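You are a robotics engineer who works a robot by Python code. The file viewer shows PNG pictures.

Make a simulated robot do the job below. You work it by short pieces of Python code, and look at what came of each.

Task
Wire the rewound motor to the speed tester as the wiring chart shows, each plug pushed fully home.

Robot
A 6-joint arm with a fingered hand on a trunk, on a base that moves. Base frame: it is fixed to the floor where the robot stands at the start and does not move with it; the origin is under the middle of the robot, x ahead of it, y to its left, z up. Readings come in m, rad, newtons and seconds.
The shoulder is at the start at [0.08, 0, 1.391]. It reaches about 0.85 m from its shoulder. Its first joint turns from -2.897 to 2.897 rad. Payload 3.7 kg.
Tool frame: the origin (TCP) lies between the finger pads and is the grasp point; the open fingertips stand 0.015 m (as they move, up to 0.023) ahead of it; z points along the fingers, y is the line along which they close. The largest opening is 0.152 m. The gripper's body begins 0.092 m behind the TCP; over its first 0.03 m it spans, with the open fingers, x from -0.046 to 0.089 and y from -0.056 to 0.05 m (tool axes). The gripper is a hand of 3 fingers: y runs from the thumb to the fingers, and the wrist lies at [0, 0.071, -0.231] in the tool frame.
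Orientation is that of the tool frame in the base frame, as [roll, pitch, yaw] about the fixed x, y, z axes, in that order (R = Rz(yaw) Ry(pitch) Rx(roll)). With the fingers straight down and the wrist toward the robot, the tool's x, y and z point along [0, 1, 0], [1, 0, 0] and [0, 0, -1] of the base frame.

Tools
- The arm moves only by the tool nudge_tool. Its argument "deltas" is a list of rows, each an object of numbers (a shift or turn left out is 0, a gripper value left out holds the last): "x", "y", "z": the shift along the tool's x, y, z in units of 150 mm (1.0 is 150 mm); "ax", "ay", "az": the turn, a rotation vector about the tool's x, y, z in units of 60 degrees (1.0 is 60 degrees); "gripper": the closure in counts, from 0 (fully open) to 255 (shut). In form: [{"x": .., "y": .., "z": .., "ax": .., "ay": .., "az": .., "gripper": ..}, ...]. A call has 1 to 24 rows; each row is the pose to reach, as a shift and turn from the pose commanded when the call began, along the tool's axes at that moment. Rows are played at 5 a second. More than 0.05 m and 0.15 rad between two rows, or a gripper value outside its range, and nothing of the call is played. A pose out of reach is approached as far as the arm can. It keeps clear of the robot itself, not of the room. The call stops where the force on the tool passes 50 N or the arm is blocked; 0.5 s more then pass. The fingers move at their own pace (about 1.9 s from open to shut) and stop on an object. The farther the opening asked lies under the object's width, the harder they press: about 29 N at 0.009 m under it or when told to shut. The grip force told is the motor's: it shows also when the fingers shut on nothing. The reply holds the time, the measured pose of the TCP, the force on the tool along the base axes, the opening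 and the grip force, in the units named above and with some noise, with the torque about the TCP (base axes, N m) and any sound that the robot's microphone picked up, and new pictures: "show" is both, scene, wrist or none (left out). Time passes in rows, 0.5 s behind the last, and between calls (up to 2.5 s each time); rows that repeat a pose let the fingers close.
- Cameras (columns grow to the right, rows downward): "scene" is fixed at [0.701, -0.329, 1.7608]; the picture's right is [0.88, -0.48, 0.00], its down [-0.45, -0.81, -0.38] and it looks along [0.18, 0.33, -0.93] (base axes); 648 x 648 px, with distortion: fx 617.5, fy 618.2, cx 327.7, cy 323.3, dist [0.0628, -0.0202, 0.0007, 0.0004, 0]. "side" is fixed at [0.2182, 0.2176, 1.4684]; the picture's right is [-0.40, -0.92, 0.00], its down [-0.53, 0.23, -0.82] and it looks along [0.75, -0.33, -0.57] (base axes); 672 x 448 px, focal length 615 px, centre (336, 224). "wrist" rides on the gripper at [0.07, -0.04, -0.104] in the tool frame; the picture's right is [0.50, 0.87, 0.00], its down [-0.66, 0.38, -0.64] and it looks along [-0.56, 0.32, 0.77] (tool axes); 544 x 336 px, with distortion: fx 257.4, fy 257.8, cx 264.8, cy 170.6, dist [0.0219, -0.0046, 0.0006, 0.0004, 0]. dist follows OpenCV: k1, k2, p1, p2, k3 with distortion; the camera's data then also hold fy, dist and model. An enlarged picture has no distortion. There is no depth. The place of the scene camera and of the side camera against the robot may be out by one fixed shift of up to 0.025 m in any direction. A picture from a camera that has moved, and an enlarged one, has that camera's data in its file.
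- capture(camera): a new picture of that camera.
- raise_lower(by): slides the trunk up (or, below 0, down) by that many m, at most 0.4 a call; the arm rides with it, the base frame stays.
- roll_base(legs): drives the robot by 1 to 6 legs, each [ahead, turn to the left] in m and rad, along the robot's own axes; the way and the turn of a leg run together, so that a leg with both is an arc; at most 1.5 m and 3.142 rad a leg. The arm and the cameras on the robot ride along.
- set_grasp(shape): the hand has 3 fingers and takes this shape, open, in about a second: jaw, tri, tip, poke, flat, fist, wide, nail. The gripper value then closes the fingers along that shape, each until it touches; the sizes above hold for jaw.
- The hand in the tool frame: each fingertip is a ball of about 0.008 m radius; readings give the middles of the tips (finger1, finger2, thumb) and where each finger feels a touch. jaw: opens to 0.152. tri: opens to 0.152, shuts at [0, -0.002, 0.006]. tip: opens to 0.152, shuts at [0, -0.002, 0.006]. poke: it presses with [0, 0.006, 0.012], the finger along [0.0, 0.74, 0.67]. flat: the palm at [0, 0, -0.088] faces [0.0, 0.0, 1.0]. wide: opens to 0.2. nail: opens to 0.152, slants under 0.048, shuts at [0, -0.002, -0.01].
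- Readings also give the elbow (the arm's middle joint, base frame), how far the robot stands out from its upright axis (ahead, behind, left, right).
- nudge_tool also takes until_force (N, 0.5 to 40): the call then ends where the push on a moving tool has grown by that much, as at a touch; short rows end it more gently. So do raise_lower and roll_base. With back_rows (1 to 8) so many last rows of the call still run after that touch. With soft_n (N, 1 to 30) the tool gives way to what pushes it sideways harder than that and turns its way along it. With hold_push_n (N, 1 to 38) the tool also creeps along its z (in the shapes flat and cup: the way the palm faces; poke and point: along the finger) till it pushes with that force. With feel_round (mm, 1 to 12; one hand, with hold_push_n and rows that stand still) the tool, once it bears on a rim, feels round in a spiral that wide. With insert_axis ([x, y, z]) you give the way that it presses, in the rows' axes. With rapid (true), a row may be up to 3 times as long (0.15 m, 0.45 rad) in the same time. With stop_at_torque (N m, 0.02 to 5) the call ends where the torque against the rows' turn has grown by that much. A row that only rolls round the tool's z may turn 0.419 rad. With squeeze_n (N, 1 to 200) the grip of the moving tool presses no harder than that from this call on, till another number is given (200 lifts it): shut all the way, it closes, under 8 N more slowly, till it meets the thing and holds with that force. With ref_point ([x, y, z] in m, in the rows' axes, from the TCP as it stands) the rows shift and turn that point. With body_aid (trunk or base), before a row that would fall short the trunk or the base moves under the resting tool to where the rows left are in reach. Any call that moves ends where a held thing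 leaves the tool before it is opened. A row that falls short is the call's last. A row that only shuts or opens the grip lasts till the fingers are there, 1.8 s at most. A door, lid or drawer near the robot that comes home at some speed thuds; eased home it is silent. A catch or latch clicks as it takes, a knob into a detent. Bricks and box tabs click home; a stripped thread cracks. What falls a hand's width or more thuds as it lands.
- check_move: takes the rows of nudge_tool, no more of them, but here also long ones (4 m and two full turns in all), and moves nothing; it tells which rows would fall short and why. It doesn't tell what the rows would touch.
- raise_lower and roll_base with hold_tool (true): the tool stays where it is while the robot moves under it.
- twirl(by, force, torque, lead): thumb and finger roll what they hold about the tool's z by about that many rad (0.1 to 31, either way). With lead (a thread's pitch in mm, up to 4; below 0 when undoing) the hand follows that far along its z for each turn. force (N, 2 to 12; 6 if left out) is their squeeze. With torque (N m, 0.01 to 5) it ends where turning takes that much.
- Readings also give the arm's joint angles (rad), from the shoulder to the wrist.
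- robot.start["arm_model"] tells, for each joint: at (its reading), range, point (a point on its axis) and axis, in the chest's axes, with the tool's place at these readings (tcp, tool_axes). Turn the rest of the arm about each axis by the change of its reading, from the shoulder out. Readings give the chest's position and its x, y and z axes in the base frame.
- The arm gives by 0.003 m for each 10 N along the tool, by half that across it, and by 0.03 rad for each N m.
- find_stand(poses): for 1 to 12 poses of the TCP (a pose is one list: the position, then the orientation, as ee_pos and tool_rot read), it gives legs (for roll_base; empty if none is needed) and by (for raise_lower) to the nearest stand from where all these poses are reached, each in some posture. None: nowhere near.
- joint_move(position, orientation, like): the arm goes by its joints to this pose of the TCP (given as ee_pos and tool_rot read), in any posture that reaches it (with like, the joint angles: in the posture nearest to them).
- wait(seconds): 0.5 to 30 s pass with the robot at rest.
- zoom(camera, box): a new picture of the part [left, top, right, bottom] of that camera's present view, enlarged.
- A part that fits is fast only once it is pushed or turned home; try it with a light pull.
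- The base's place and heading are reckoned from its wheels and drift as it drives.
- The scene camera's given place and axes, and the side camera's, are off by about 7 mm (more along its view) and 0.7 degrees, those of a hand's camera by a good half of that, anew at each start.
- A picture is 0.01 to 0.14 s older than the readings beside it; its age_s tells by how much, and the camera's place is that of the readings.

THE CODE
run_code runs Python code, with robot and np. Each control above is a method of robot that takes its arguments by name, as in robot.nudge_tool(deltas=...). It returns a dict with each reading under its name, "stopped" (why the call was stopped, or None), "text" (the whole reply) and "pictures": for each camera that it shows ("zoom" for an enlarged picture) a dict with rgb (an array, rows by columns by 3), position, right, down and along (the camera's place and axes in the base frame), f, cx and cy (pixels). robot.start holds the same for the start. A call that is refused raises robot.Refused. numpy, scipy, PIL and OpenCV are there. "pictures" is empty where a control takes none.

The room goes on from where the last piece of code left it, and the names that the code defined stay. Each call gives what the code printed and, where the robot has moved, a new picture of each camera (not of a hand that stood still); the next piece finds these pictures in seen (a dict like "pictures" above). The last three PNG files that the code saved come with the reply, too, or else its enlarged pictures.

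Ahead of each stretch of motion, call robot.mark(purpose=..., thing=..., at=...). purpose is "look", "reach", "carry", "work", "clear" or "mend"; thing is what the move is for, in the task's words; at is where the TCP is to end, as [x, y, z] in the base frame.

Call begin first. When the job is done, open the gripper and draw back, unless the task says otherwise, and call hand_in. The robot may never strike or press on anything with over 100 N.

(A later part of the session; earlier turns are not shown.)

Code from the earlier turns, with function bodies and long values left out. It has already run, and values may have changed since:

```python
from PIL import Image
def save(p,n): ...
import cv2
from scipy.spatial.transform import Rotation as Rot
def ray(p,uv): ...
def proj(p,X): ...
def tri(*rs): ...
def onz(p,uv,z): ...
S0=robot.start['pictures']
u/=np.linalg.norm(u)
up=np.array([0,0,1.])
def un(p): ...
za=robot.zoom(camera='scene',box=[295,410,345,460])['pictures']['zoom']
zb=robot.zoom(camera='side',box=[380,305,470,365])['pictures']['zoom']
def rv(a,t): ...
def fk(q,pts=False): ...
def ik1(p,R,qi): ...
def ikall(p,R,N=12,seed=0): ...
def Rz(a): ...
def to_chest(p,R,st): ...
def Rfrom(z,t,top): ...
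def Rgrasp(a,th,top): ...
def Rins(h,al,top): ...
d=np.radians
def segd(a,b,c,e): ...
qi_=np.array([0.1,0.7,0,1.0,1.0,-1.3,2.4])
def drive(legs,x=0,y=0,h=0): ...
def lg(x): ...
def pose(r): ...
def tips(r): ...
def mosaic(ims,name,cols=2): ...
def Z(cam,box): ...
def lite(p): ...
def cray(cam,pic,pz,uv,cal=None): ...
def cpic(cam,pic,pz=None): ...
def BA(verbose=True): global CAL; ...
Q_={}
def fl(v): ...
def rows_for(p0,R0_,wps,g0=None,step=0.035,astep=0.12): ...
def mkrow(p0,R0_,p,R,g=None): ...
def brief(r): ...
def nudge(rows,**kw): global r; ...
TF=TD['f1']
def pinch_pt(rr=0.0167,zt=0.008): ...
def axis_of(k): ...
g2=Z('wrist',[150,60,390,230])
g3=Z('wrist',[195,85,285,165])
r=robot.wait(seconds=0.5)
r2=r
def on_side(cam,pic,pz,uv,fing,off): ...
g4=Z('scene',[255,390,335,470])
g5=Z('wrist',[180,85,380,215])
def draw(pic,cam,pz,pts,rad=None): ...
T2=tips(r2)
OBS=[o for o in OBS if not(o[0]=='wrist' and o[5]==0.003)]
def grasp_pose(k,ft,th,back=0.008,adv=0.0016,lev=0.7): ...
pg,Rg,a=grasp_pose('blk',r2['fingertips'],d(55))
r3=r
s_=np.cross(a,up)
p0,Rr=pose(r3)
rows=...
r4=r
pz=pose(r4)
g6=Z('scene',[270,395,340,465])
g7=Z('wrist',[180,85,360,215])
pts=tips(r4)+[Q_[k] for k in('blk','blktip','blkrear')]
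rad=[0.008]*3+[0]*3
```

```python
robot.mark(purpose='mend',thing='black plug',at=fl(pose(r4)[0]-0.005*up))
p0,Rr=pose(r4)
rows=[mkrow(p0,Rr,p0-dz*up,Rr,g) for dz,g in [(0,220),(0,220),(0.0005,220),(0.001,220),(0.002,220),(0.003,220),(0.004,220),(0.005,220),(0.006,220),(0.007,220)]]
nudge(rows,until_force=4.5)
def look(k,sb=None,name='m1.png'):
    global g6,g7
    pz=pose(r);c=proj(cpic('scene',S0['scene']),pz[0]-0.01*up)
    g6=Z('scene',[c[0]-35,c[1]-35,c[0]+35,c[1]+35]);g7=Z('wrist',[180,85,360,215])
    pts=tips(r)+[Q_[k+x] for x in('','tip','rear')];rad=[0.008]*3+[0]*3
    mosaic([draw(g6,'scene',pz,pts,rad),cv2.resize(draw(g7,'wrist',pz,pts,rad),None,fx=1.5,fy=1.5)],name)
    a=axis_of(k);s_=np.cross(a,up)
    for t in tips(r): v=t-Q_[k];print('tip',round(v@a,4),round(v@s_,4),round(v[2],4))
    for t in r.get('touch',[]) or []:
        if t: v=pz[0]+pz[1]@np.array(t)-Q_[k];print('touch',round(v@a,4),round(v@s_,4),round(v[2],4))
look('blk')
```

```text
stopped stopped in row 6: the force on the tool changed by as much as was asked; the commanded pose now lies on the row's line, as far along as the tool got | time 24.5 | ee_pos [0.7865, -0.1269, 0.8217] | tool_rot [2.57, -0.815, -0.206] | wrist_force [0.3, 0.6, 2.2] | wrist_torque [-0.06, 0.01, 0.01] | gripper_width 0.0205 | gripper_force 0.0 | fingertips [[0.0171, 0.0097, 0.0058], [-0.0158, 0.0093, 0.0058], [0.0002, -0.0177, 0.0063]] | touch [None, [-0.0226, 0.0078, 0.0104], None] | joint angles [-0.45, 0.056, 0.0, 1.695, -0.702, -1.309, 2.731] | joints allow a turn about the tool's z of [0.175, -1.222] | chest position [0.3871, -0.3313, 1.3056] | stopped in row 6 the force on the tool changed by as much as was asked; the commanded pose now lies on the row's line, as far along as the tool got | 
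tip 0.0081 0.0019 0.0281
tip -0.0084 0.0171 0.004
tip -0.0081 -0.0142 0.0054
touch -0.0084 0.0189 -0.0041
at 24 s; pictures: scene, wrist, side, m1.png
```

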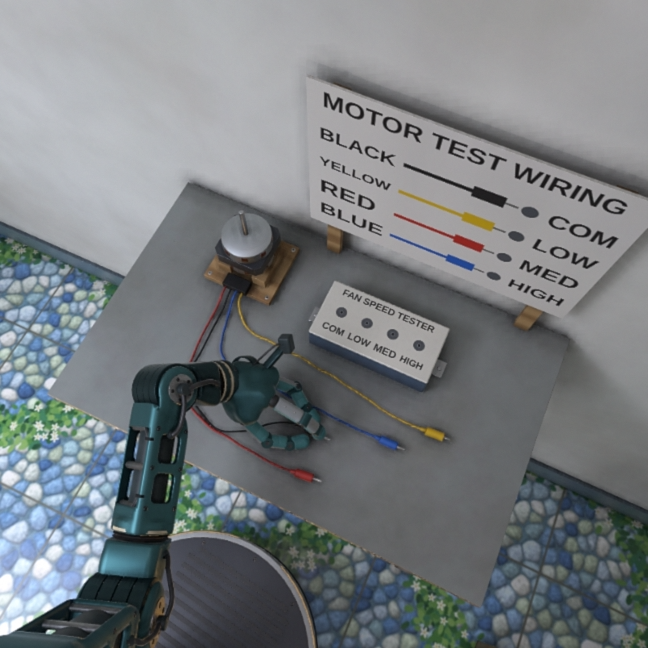

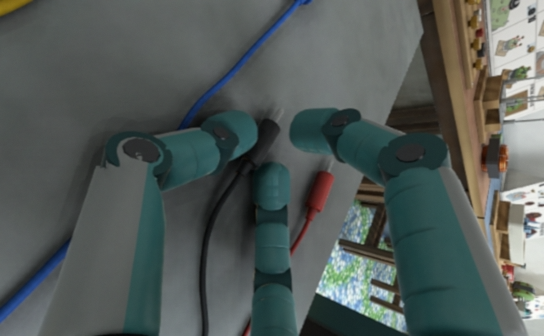

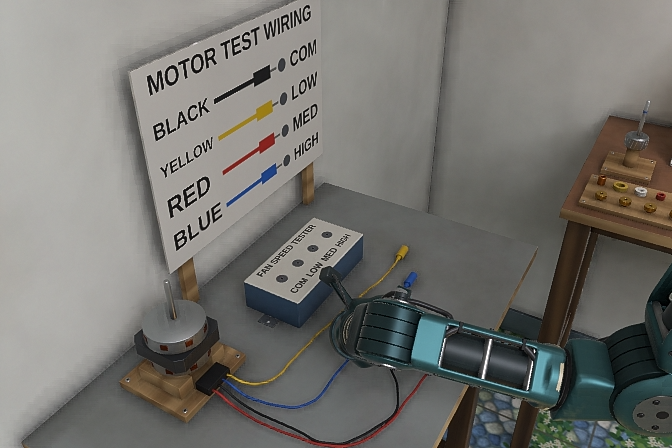

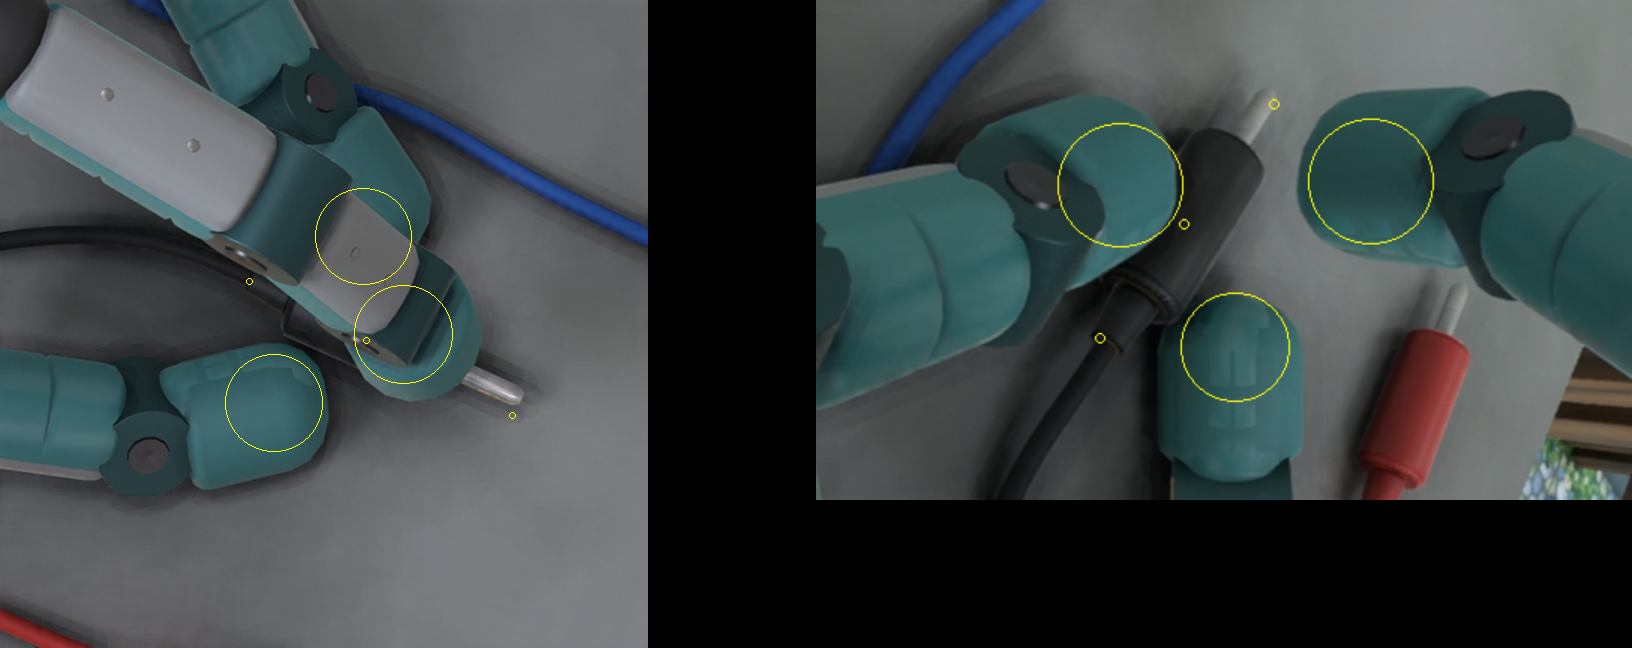

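```python
r5=r
p0,Rr=pose(r5);T5=tips(r5);mid=(T5[1]+T5[2])/2
v=T5[1]-T5[2];vh=v.copy();vh[2]=0
Qr=Rot.from_rotvec(np.cross(v/np.linalg.norm(v),vh/np.linalg.norm(vh))).as_matrix()
p1=mid+Qr@(p0-mid);R1=Qr@Rr
rows=[mkrow(p0,Rr,p1-dz*up,R1,g) for dz,g in [(0.002,220),(0.0032,220),(0.0036,228),(0.004,236),(0.0044,245),(0.0044,255),(0.0044,255),(0.0044,255),(0.0044,255)]]
nudge(rows,squeeze_n=20)
look('blk')
```

```text
stopped None | time 27.1 | ee_pos [0.7864, -0.1267, 0.819] | tool_rot [2.513, -0.791, -0.165] | wrist_force [-0.1, -0.2, 5.8] | mean force [0.06, 0.18, 5.73] | wrist_torque [-0.01, 0.01, -0.01] | gripper_width 0.0163 | gripper_force 19.8 | fingertips [[0.0007, -0.0003, -0.0017], [-0.0106, 0.0057, 0.0041], [0.0001, -0.0125, 0.0038]] | touch [[-0.001, -0.0021, 0.0046], [-0.01, 0.002, 0.0047], [-0.0033, -0.0087, 0.0047]] | joint angles [-0.443, 0.079, 0.0, 1.663, -0.684, -1.335, 2.705] | joints allow a turn about the tool's z of [0.175, -1.222] | chest position [0.3873, -0.3326, 1.3061] | 
tip -0.0094 0.001 0.0141
tip -0.0084 0.0119 0.0052
tip -0.0087 -0.0092 0.0055
touch -0.0056 0.0003 0.0085
touch -0.0087 0.0084 0.0038
touch -0.0085 -0.0043 0.0041
at 27 s; pictures: scene, wrist, side, m1.png
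```

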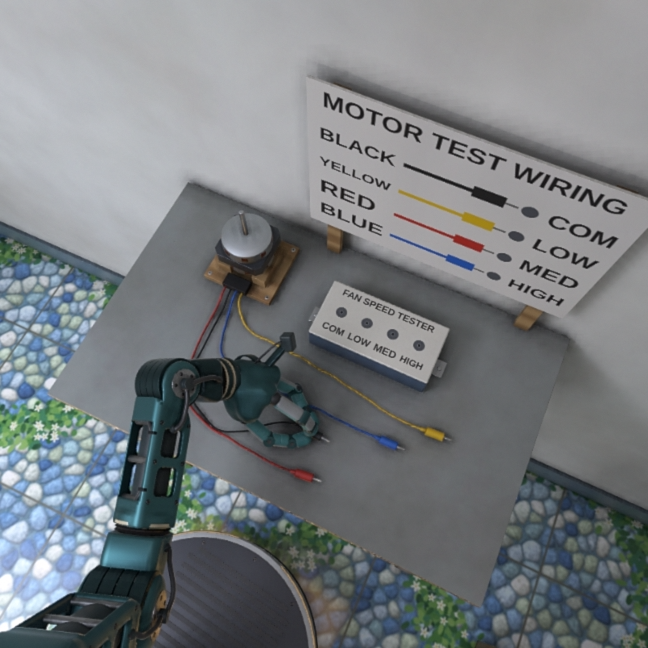

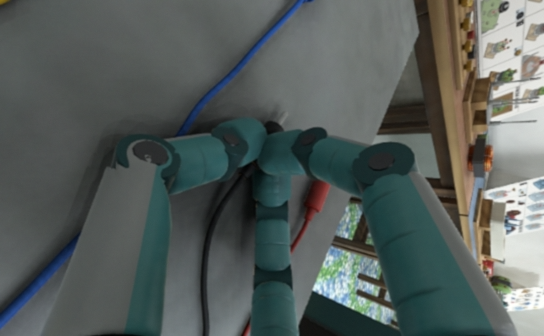

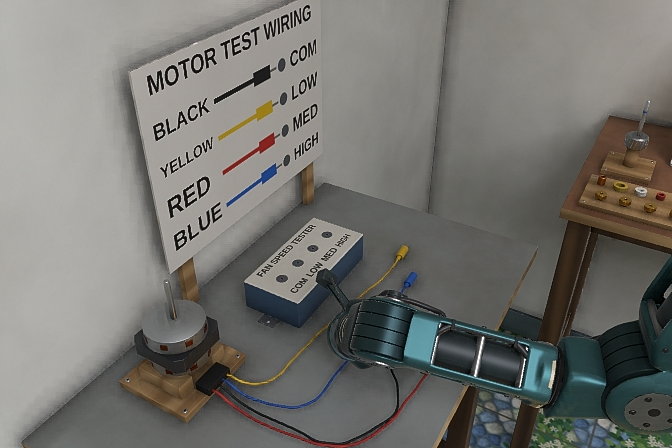

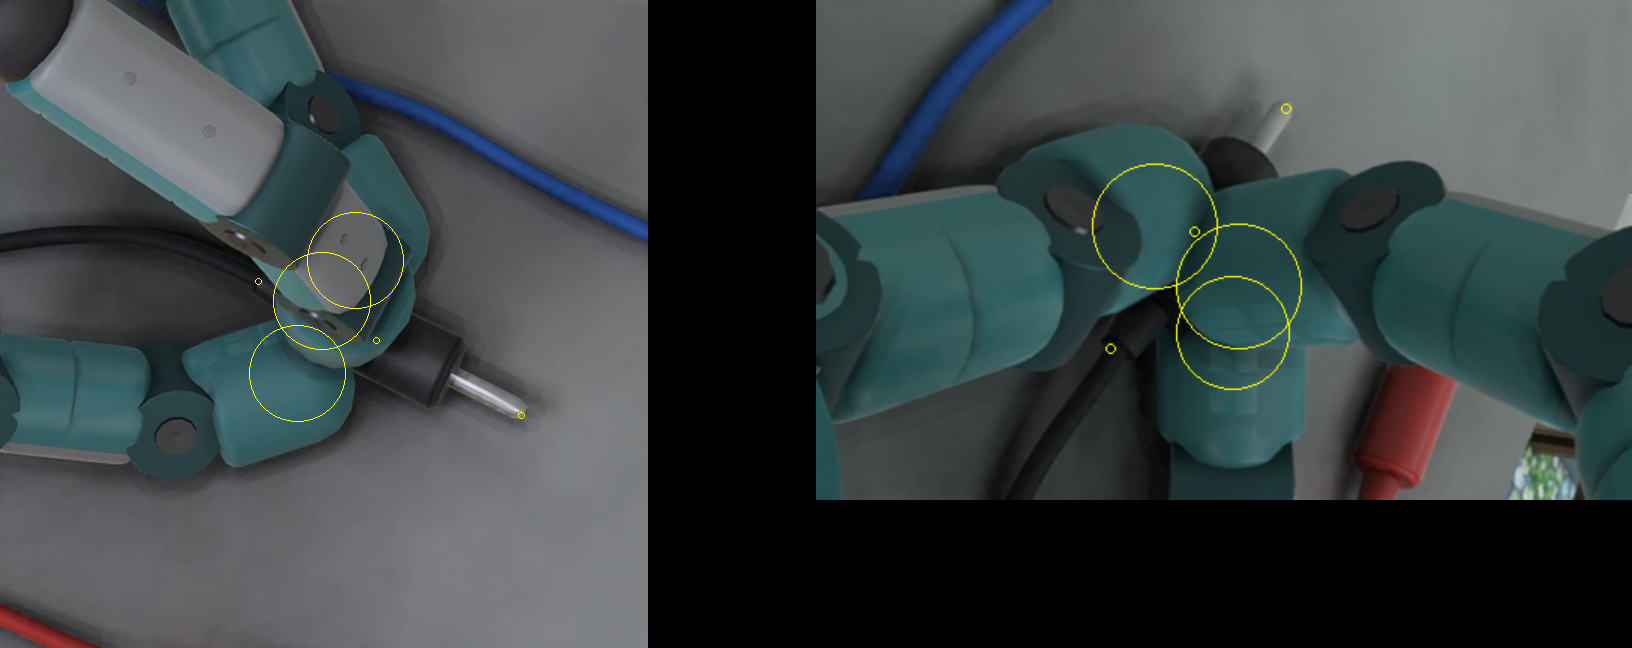

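```python
r6=r
p0,Rr=pose(r6)
robot.mark(purpose='carry',thing='black plug',at=fl(Q_['COM']+0.04*up))
rows=[mkrow(p0,Rr,p0+dz*up,Rr) for dz in (0.003,0.007,0.013,0.02)]
nudge(rows)
look('blk')
```

```text
stopped None | time 28.4 | ee_pos [0.7869, -0.1274, 0.8348] | tool_rot [2.516, -0.786, -0.166] | wrist_force [0.1, 0.3, -0.1] | wrist_torque [-0.02, 0.0, 0.01] | gripper_width 0.0125 | gripper_force 9.0 | fingertips [[0.0008, 0.0012, -0.0005], [-0.011, 0.0056, 0.0057], [-0.0006, -0.0119, 0.0047]] | touch [None, [-0.0091, 0.0015, 0.0051], [-0.0032, -0.006, 0.0061]] | joint angles [-0.44, 0.08, 0.0, 1.73, -0.67, -1.386, 2.66] | joints allow a turn about the tool's z of [0.175, -1.222] | chest position [0.3894, -0.3335, 1.3051] | 
tip -0.0071 0.0022 0.0299
tip -0.0065 0.012 0.0198
tip -0.0074 -0.0084 0.0205
touch -0.0072 0.0075 0.0198
touch -0.0057 -0.002 0.0203
at 28 s; pictures: scene, wrist, side, m1.png
```

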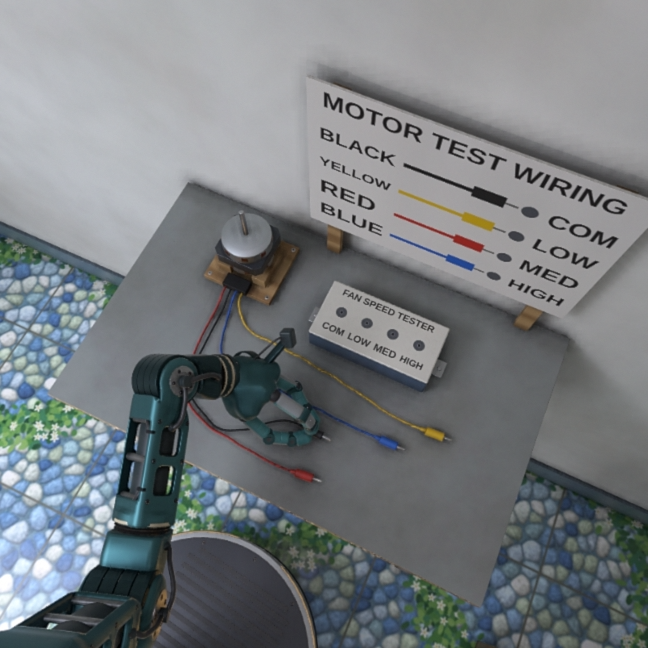

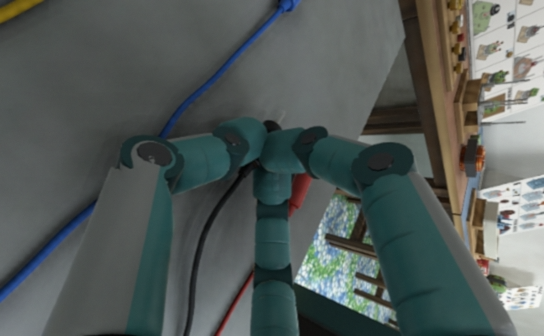

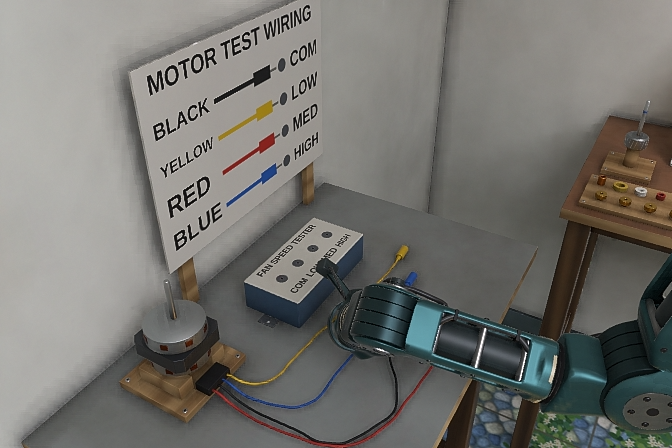

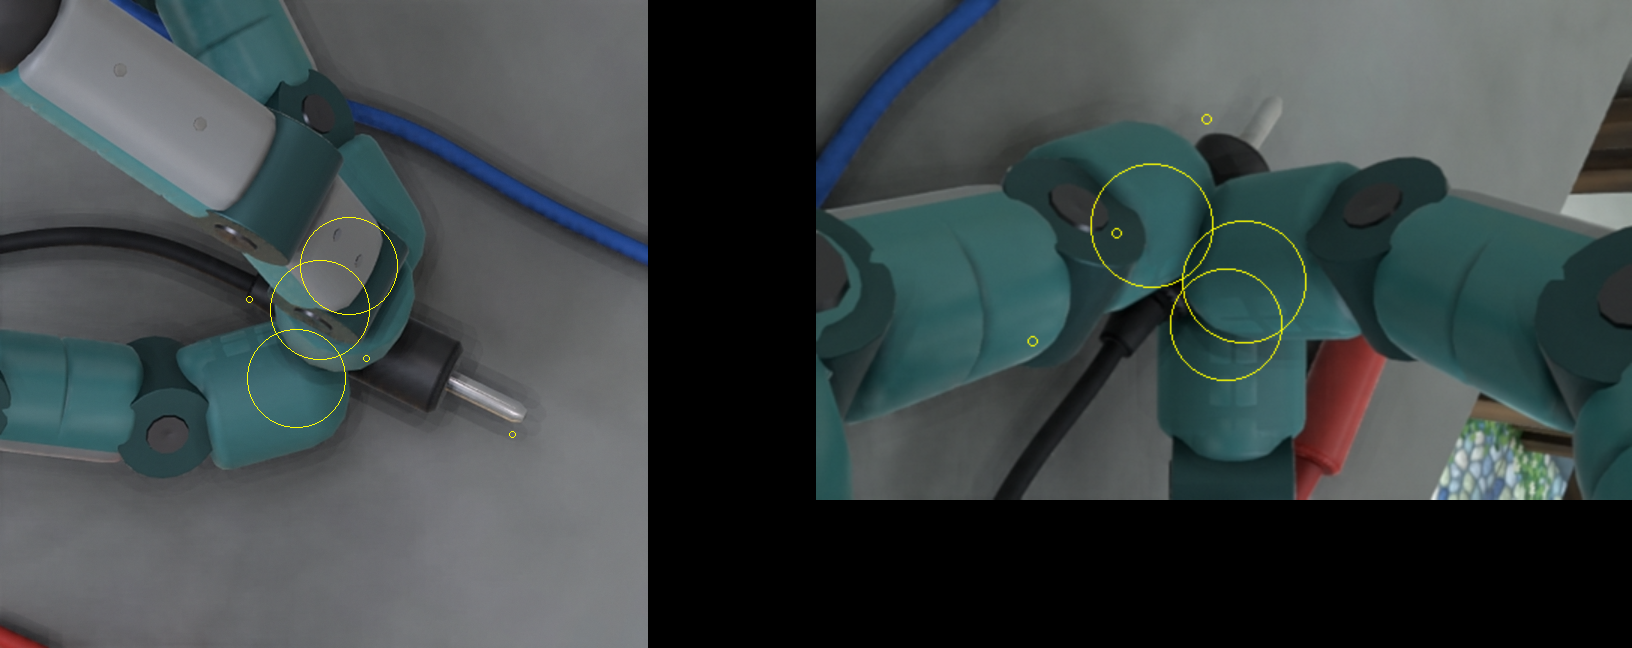

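```python
r7=r;pz=pose(r7)
def wuv(x,y): return ((x-816)/1.5,y/1.5)
tip_,e1=tri(cray('scene',g6,pz,(526,416)),cray('wrist',g7,pz,wuv(1280,99)))
rear_,e2=tri(cray('scene',g6,pz,(252,287)),cray('wrist',g7,pz,wuv(1113,345)))
print(tip_,e1,rear_,e2,np.linalg.norm(tip_-rear_))
def inhand(tip_,rear_,pz):
    p,R=pz;tt=R.T@(tip_-p);ax=R.T@(tip_-rear_);ax/=np.linalg.norm(ax)
    print('tip in tool',tt,'axis',ax,'alpha',np.degrees(np.arccos(ax[2])))
    return tt,ax
tt,ax=inhand(tip_,rear_,pz)
def ins_pose(tt,ax,h,target):
    # pin straight down, finger 1 toward h
    e1=TF-ax*(TF@ax);e1/=np.linalg.norm(e1)
    A=np.c_[ax,e1,np.cross(ax,e1)];B=np.c_[-up,h,np.cross(-up,h)]
    R=B@A.T;return target-R@tt,R
def stand(r):
    c=r['chest position'];return (c[0],c[1],np.arctan2(r['chest axes'][0][1],r['chest axes'][0][0]),c[2])
for psi in(0,10,20):
    pi_,Ri=ins_pose(tt,ax,Rz(-d(psi))@u,Q_['COM']+0.012*up)
    print(psi,ik1(*to_chest(pi_,Ri,stand(r7)),qi_),un(pi_+Ri@np.array([0.07,-0.04,-0.104])))
def carry_rows(p0,R0_,tt,tipgoal,R1,N,apex,g=None):
    # pin tip follows a smooth arch, rotation spread over the way
    t0=p0+R0_@tt;rvv=Rot.from_matrix(R0_.T@R1).as_rotvec();rows=[];path=[]
    c1=t0.copy();c1[2]=apex;c2=tipgoal.copy();c2[2]=apex
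    for i in range(1,N+1):
        s=i/N;s=0.6*s+0.4*(3*s*s-2*s**3)
        X=(1-s)**3*t0+3*s*(1-s)**2*c1+3*s*s*(1-s)*c2+s**3*tipgoal
        w=min(1,i/(N-1));R=R0_@Rot.from_rotvec(rvv*w).as_matrix();p=X-R@tt
        rows.append(mkrow(p0,R0_,p,R,g));path.append((p,R,X))
    return rows,path
pi_,Ri=ins_pose(tt,ax,Rz(-d(5))@u,Q_['COM']+0.012*up)
rows,path=carry_rows(*pz,tt,Q_['COM']+0.012*up,Ri,16,0.915)
q=np.array(r7['joint angles'])
for p,R,X in path:
    q,e=ik1(*to_chest(p,R,stand(r7)),q);print(un(X),q.round(2),round(e,4),un(p+R@np.array([0.07,-0.04,-0.104])))
print(robot.check_move(deltas=rows)['text'])
```

```text
[ 0.8095 -0.1564  0.8216] [np.float64(1.0768465515448076e-05), np.float64(1.076846551542338e-05)] [ 0.7799 -0.1162  0.8219] [np.float64(5.284687437552526e-05), np.float64(5.2846874375403816e-05)] 0.04991638154226955
tip in tool [0.0098 0.0035 0.0377] axis [0.5031 0.2643 0.8228] alpha 34.63207533959815
0 (array([ 0.2869,  0.8058,  0.    ,  0.8141,  1.0685, -1.3631,  2.3399]), np.float64(1.4926484562260912e-11)) [0.6382 0.819  0.9618]
10 (array([ 0.2863,  0.6646,  0.    ,  1.0916,  0.9956, -1.2831,  2.5524]), np.float64(2.5131999792698e-13)) [0.649  0.7998 0.9618]
20 (array([ 0.2738,  0.5538,  0.    ,  1.2969,  0.8885, -1.1909,  2.7463]), np.float64(1.673427596044731e-11)) [0.6564 0.779  0.9618]
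[0.6033 0.5626 0.8329] [-0.39  0.08  0.    1.85 -0.55 -1.45  2.59] 0.0 [0.5176 0.6326 0.9484]
[0.6019 0.5661 0.8451] [-0.33  0.1   0.    1.95 -0.43 -1.52  2.54] 0.0 [0.5291 0.636  0.9692]
[0.5994 0.5728 0.8574] [-0.26  0.14  0.    2.01 -0.31 -1.59  2.51] 0.0 [0.5402 0.6425 0.9886]
[0.5955 0.5832 0.8689] [-0.19  0.2   0.    2.04 -0.19 -1.66  2.5 ] 0.0 [0.5506 0.6526 1.0058]
[0.5902 0.5972 0.8791] [-0.13  0.26  0.    2.04 -0.07 -1.71  2.52] 0.0 [0.5601 0.6663 1.0202]
[0.5838 0.6144 0.8873] [-0.07  0.33  0.    2.    0.04 -1.74  2.55] 0.0 [0.5689 0.683  1.031 ]
[0.5765 0.6338 0.8933] [-0.02  0.4   0.    1.94  0.16 -1.75  2.59] 0.0 [0.5769 0.7019 1.0381]
[0.5687 0.6545 0.897 ] [ 0.03  0.46  0.    1.86  0.27 -1.72  2.63] 0.0 [0.5845 0.7221 1.0411]
[0.5609 0.6752 0.8981] [ 0.07  0.51  0.    1.76  0.38 -1.68  2.66] 0.0 [0.5919 0.7421 1.0401]
[0.5536 0.6947 0.8971] [ 0.11  0.56  0.    1.65  0.48 -1.62  2.67] 0.0 [0.5995 0.7609 1.0352]
[0.5472 0.7118 0.894 ] [ 0.14  0.6   0.    1.53  0.58 -1.55  2.67] 0.0 [0.6075 0.7773 1.0268]
[0.5419 0.7258 0.8892] [ 0.18  0.64  0.    1.4   0.69 -1.49  2.65] 0.0 [0.616  0.7905 1.0154]
[0.538  0.7362 0.8833] [ 0.22  0.67  0.    1.28  0.8  -1.43  2.61] 0.0 [0.6251 0.8001 1.0013]
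[0.5355 0.743  0.8768] [ 0.25  0.7   0.    1.14  0.91 -1.38  2.55] 0.0 [0.6347 0.8061 0.9853]
[0.5342 0.7464 0.8702] [ 0.29  0.73  0.    1.    1.03 -1.34  2.47] 0.0 [0.6444 0.8087 0.968 ]
[0.5338 0.7474 0.8641] [ 0.29  0.73  0.    0.97  1.04 -1.33  2.45] 0.0 [0.644  0.8097 0.9618]
every row is in reach
fingertips at the last pose, as now bent (base frame): [[0.925, -0.003, 0.901], [0.911, -0.001, 0.902], [0.929, 0.01, 0.901]]
at 28 s; pictures: scene, wrist, side
```

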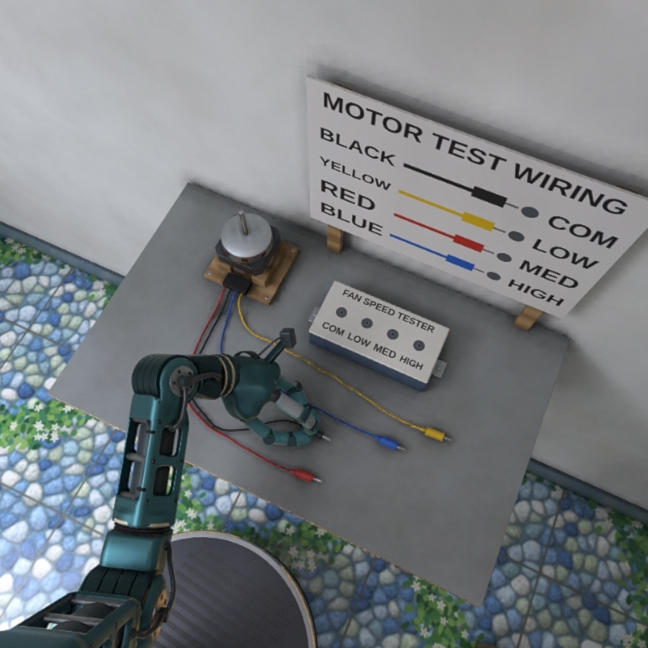

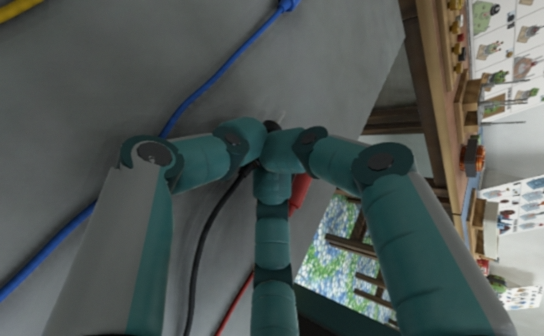

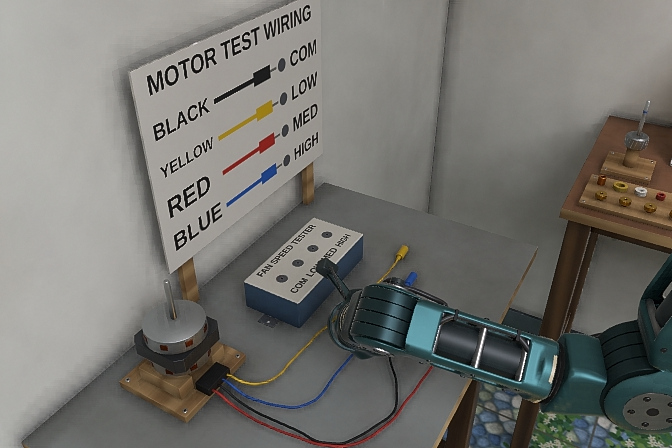

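```python
goal=Q_['COM']+0.012*up
pi_,Ri=ins_pose(tt,ax,Rz(-d(12))@u,goal)
rows,path=carry_rows(*pz,tt,goal,Ri,16,0.915)
robot.mark(purpose='carry',thing='black plug to COM',at=fl(pi_))
nudge(rows)
def look2(k,name='m1.png',hh=0.022,pts=True):
    global ga,gb,gc,pz
    pz=pose(r);X=Q_[k]+hh*up
    c=proj(cpic('scene',S0['scene']),X);ga=Z('scene',[c[0]-30,c[1]-30,c[0]+30,c[1]+30])
    c=proj(cpic('side',S0['side']),X);gb=Z('side',[c[0]-45,c[1]-30,c[0]+45,c[1]+30])
    gc=Z('wrist',[225,75,335,143])
    L=[Q_[k],pz[0]+pz[1]@tt,pz[0]+pz[1]@(tt-0.05*ax)] if pts else []
    M=np.zeros((952,1320,3),np.uint8)
    M[:648,:648]=draw(ga,'scene',pz,L);M[:448,648:]=draw(gb,'side',pz,L)
    w=cv2.resize(draw(gc,'wrist',pz,L),None,fx=1.2,fy=1.2);M[500:500+w.shape[0],660:660+w.shape[1]]=w
    Image.fromarray(M).save(name)
def suv(x,y): return (x-648,y)
def wuv2(x,y): return ((x-660)/1.2,(y-500)/1.2)
look2('COM')
```

```text
stopped stopped in row 16: the held thing left the tool; the commanded pose is now the measured one | time 32.3 | ee_pos [0.9232, -0.004, 0.9023] | tool_rot [-2.829, 0.526, -0.538] | wrist_force [0.7, 0.4, 0.1] | wrist_torque [0.02, 0.0, 0.04] | gripper_width 0.0 | gripper_force 6.8 | fingertips [[0.0062, 0.0043, 0.0062], [-0.0081, 0.0046, 0.0063], [-0.0003, -0.009, 0.0069]] | joint angles [0.29, 0.641, 0.0, 1.143, 0.976, -1.267, 2.595] | joints allow a turn about the tool's z of [0.175, -0.873] | chest position [0.3896, -0.3338, 1.3051] | stopped in row 16 the held thing left the tool; the commanded pose is now the measured one |
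at 32 s; pictures: scene, wrist, side, m1.png
```

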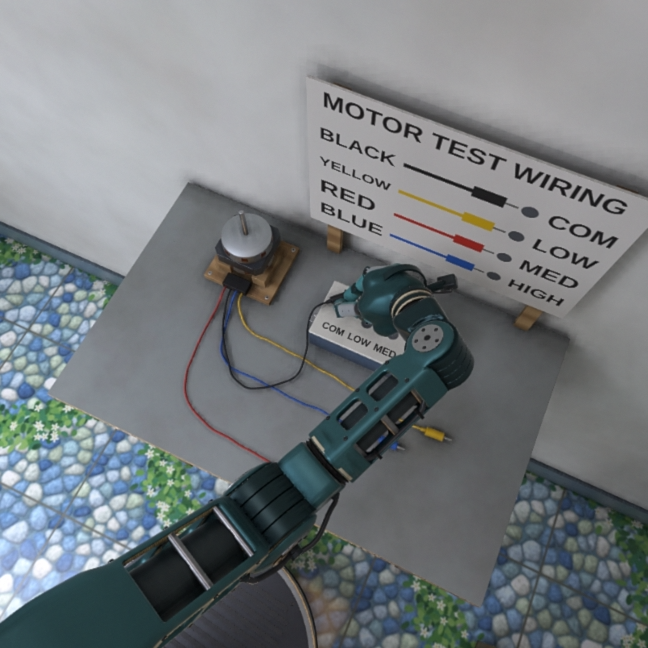

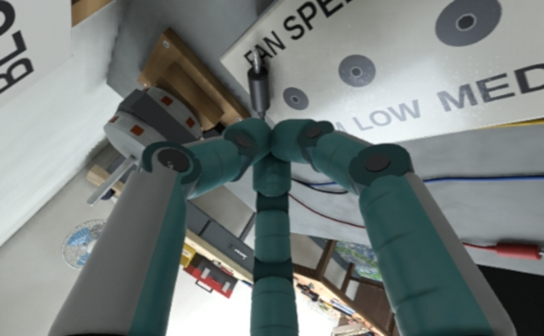

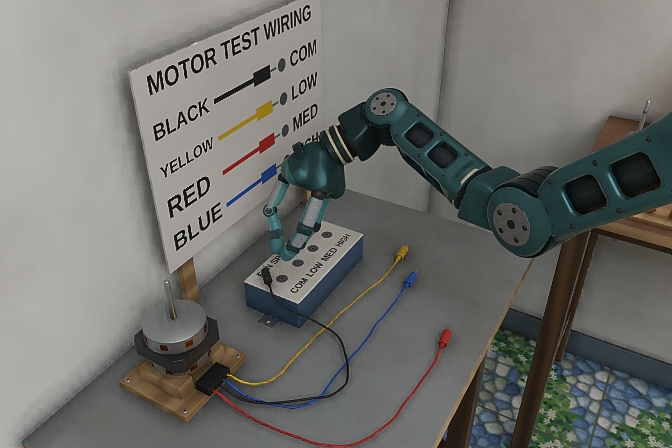

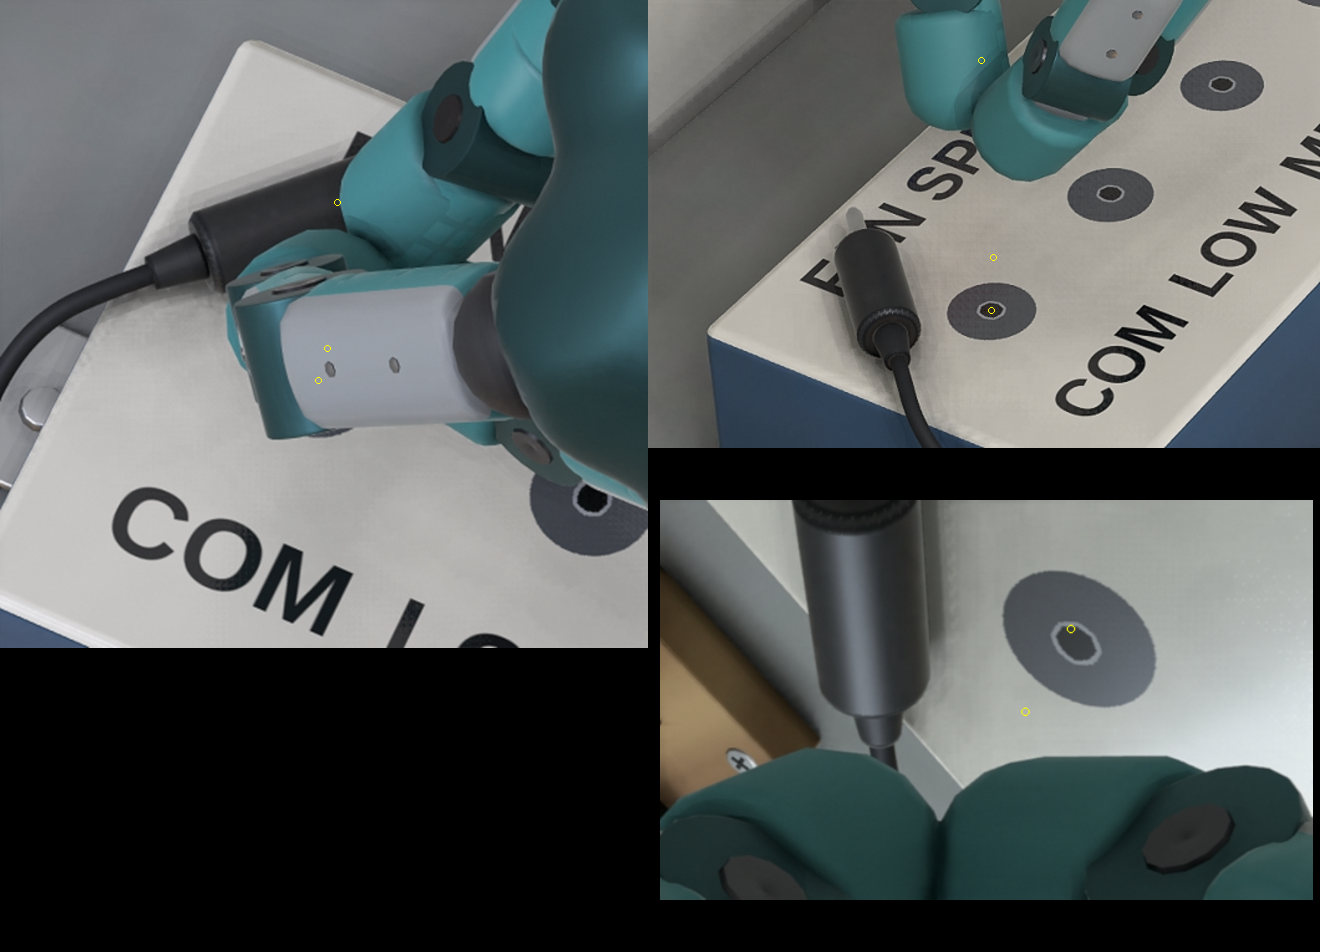

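```python
r8=r;pz=pose(r8)
gw=Z('wrist',[200,20,520,218]);gs=Z('side',[240,255,300,295])
mosaic([cv2.resize(gw['rgb'],None,fx=2,fy=2)],'m1.png',1);mosaic([gs['rgb']],'m2.png',1)
print(tri(cray('scene',ga,pz,(152,273)),cray('side',gb,pz,suv(896,362)),cray('wrist',gc,pz,wuv2(880,743))))
for k in('COM','LOW','MED'):print(k,2*proj(cpic('wrist',gw,pz),Q_[k]))
print([un(Q_[k]) for k in('cTL','cTR','cBR','cBL','shaft')])
```

```text
(array([0.9025, 0.0333, 0.8597]), [np.float64(0.0008466202667530727), np.float64(0.0012359279060964509), np.float64(0.0014298348484168349)])
COM [329.0871 257.175 ]
LOW [537.8514 160.6897]
MED [912.3158  -9.6484]
[array([0.5   , 0.7948, 0.8501]), array([0.6992, 0.7971, 0.8494]), array([0.7005, 0.6976, 0.8499]), array([0.5013, 0.6953, 0.8515]), array([0.3492, 0.7833, 0.9657])]
at 32 s; pictures: m1.png, m2.png
```

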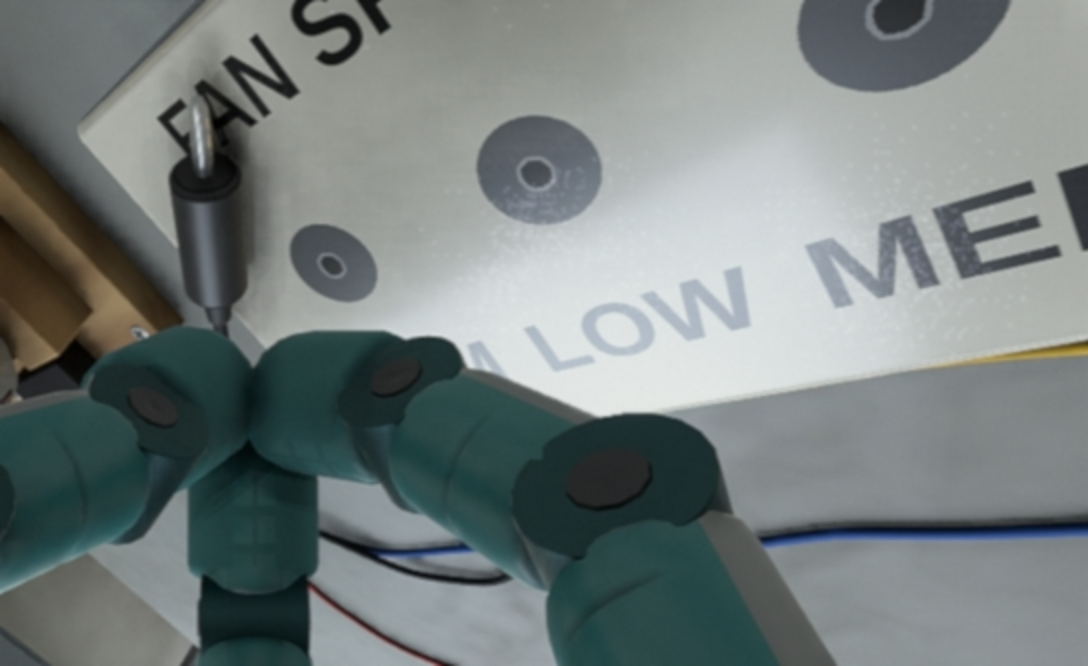

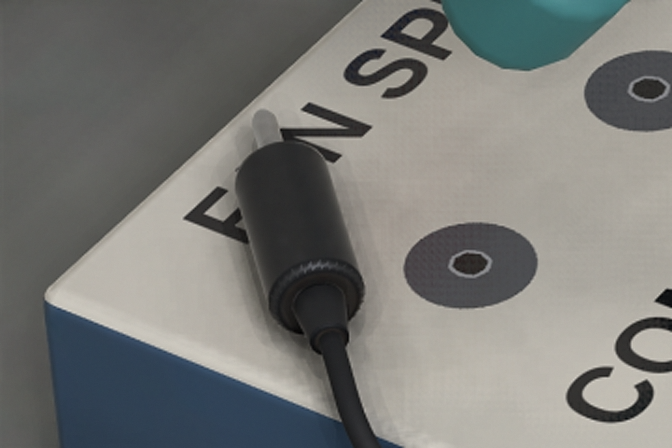

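```python
Q_['bk2rear']=np.array([0.9025,0.0333,0.8597]);Q_['bk2tip']=Q_['bk2rear']+[0.048,0.005,0];Q_['bk2']=Q_['bk2rear']+[0.022,0.002,0]
OBS+=[('wrist',lite(gc),pz,wuv2(1076,643),'COM',0.0003),('wrist',lite(gw),pz,(268,87),'LOW',0.0003),('wrist',lite(gw),pz,(449,6.5),'MED',0.0004),('wrist',lite(gw),pz,(39.5,64),'cTL',0.001),
 ('side',lite(gb),None,suv(991,310.5),'COM',0.0002),('side',lite(gb),None,suv(1110,193.5),'LOW',0.0002),('side',lite(gb),None,suv(1221,85),'MED',0.0002),('scene',lite(ga),None,(593,499),'LOW',0.0002),
 ('scene',lite(ga),None,(152,273),'bk2rear',0.0005),('side',lite(gs),None,(330,340),'bk2rear',0.0005),('wrist',lite(gc),pz,wuv2(880,738),'bk2rear',0.0007),
 ('side',lite(gs),None,(263,114),'bk2tip',0.0005),('wrist',lite(gw),pz,(100,48),'bk2tip',0.0005),
 ('side',lite(gs),None,(299,238),'bk2',0.0005),('wrist',lite(gw),pz,(104.5,118),'bk2',0.0007)]
BA()
for k in('bk2','bk2tip','bk2rear','blk','red','blu','yel','COM','LOW','MED','HIGH','botBL'):print(k,Q_[k],un(Q_[k]))
print(np.linalg.norm(Q_['bk2tip']-Q_['bk2rear']),un(axis_of('bk2')))
pz=pose(r7)
print(tri(cray('scene',g6,pz,(526,416)),cray('wrist',g7,pz,wuv(1280,99))),tri(cray('scene',g6,pz,(252,287)),cray('wrist',g7,pz,wuv(1113,345))),tips(r7))
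print(tips(r3),tips(r5),tips(r6))
```

```text
{'scene': array([ 0.0043, -0.0125,  0.0111,  0.0031,  0.0046, -0.0136]), 'side': array([-0.0016, -0.0008,  0.0122,  0.0093, -0.0057, -0.0165]), 'wrist': array([ 0.0015, -0.0042, -0.0009, -0.0031, -0.0022,  0.0005])}
res mm [('sc', 'tip', 1.8), ('sc', 'tip', 1.3), ('sc', 'tip', 2.4), ('si', 'tip', 1.4), ('wr', 'tip', 1.1), ('wr', 'tip', 1.9), ('wr', 'tip', 1.0)]
bk2 [0.9234 0.0306 0.8589] [0.5197 0.7639 0.8589]
bk2tip [0.9513 0.0269 0.8582] [0.5392 0.7842 0.8582]
bk2rear [0.9018 0.033  0.8589] [0.505  0.7479 0.8589]
blk [ 0.7922 -0.1323  0.8068] [0.574  0.5619 0.8068]
red [ 0.751  -0.1806  0.807 ] [0.5887 0.5001 0.807 ]
blu [ 0.887  -0.1981  0.8063] [0.6829 0.5996 0.8063]
yel [ 0.9561 -0.2198  0.8065] [0.7412 0.6427 0.8065]
COM [0.9169 0.009  0.8523] [0.5333 0.7459 0.8523]
LOW [ 0.9432 -0.0261  0.8522] [0.5771 0.7465 0.8522]
MED [ 0.9696 -0.0611  0.852 ] [0.621  0.7472 0.852 ]
HIGH [ 0.9962 -0.0964  0.8516] [0.6652 0.7478 0.8516]
botBL [0.8565 0.0045 0.8012] [0.5013 0.6945 0.8012]
0.04987078579243899 [0.6847 0.7288 0.    ]
(array([ 0.8094, -0.1559,  0.822 ]), [np.float64(0.00010465049885164243), np.float64(0.00010465049885141204)]) (array([ 0.7798, -0.1161,  0.822 ]), [np.float64(7.770342813836132e-05), np.float64(7.770342813849448e-05)]) [array([ 0.7866, -0.128 ,  0.8361]), array([ 0.7789, -0.134 ,  0.8261]), array([ 0.7951, -0.1218,  0.8268])]
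[array([ 0.7962, -0.1418,  0.8397]), array([ 0.768 , -0.1353,  0.8084]), array([ 0.8034, -0.1112,  0.8101])] [array([ 0.7954, -0.1403,  0.8344]), array([ 0.7735, -0.1354,  0.8103]), array([ 0.7996, -0.1179,  0.8116])] [array([ 0.7862, -0.1254,  0.8203]), array([ 0.7779, -0.1324,  0.8115]), array([ 0.7951, -0.1202,  0.8117])]
at 32 s; pictures: none, as the robot has not moved
```

```python
def check_path(p0,R0_,rows,q=None,st=None,pr=True):
    q=np.array(r['joint angles']) if q is None else q;st=st or stand(r);mx=-9
    for i,w in enumerate(rows):
        p=p0+R0_@np.array([w['x'],w['y'],w['z']])*0.15;R=R0_@Rot.from_rotvec(np.array([w['ax'],w['ay'],w['az']])*np.radians(60)).as_matrix()
        q,e=ik1(*to_chest(p,R,st),q);cam=un(p+R@np.array([0.085,-0.049,-0.122]));mx=max(mx,cam[1])
        if pr and (i%3==0 or i==len(rows)-1) or e>1e-3:print(i,un(p),q.round(2),round(e,4),'cam',cam)
    print('max cam n',round(mx,3));return mx
a=axis_of('bk2');Rg=Rgrasp(a,d(45),'f1');hov=Q_['bk2']+0.075*up-0.015*a
p0,Rr=pose(r8)
rows=rows_for(p0,Rr,[(hov,Rg,None,15)])
for i,w in enumerate(rows):
    dz=Rr.T@(up*0.015*np.sin(np.pi*(i+1)/15))/0.15
    w['x']+=dz[0];w['y']+=dz[1];w['z']+=dz[2];w['gripper']=float(255-(i+1)*10)
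mx=check_path(p0,Rr,rows)
ck=robot.check_move(deltas=rows)['text'];print(ck)
if mx<0.835 and 'every row is in reach' in ck:
    robot.mark(purpose='mend',thing='black plug',at=fl(hov))
    nudge(rows)
    r=robot.set_grasp(shape='nail');brief(r)
```

```text
0 [0.545  0.744  0.9075] [ 0.26  0.63  0.    1.21  0.92 -1.3   2.57] 0.0 cam [0.6589 0.8114 0.9912]
3 [0.5374 0.7459 0.9219] [ 0.16  0.63  0.    1.37  0.75 -1.4   2.45] 0.0 cam [0.6113 0.8203 1.038 ]
6 [0.5297 0.7478 0.932 ] [ 0.06  0.61  0.    1.5   0.58 -1.48  2.29] 0.0 cam [0.5561 0.8193 1.0687]
9 [0.5221 0.7497 0.9363] [-0.05  0.56  0.    1.6   0.41 -1.52  2.09] 0.0 cam [0.4985 0.8086 1.0795]
12 [0.5145 0.7517 0.9358] [-0.15  0.49  0.    1.67  0.23 -1.5   1.86] 0.0 cam [0.4441 0.7896 1.0703]
14 [0.5094 0.7529 0.9339] [-0.21  0.44  0.    1.7   0.12 -1.45  1.7 ] 0.0 cam [0.4122 0.7735 1.0549]
max cam n 0.821
every row is in reach
fingertips at the last pose, as now bent (base frame): [[0.918, 0.031, 0.936], [0.909, 0.024, 0.927], [0.911, 0.04, 0.927]]
stopped None | time 35.8 | ee_pos [0.9086, 0.0327, 0.9354] | tool_rot [2.68, -0.66, 0.562] | wrist_force [-0.2, 0.1, -0.8] | wrist_torque [0.05, 0.01, 0.01] | gripper_width 0.0889 | gripper_force 0.0 | fingertips [[0.0454, 0.0259, 0.0053], [-0.045, 0.0259, 0.0062], [-0.0002, -0.0539, 0.0061]] | joint angles [-0.209, 0.44, 0.0, 1.703, 0.126, -1.457, 1.698] | joints allow a turn about the tool's z of [1.047, -1.047] | chest position [0.3892, -0.3336, 1.3051] | 
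stopped None | time 36.7 | ee_pos [0.9086, 0.0329, 0.9352] | tool_rot [2.682, -0.659, 0.558] | wrist_force [-0.3, 0.4, 0.0] | wrist_torque [0.0, 0.0, -0.01] | gripper_width 0.1452 | gripper_force 0.1 | fingertips [[0.0735, 0.0424, 0.0068], [-0.073, 0.0421, 0.0059], [0.0, -0.0838, 0.006]] | joint angles [-0.208, 0.44, 0.0, 1.703, 0.127, -1.457, 1.7] | chest position [0.3894, -0.3335, 1.3051] |
at 37 s; pictures: scene, wrist, side
```

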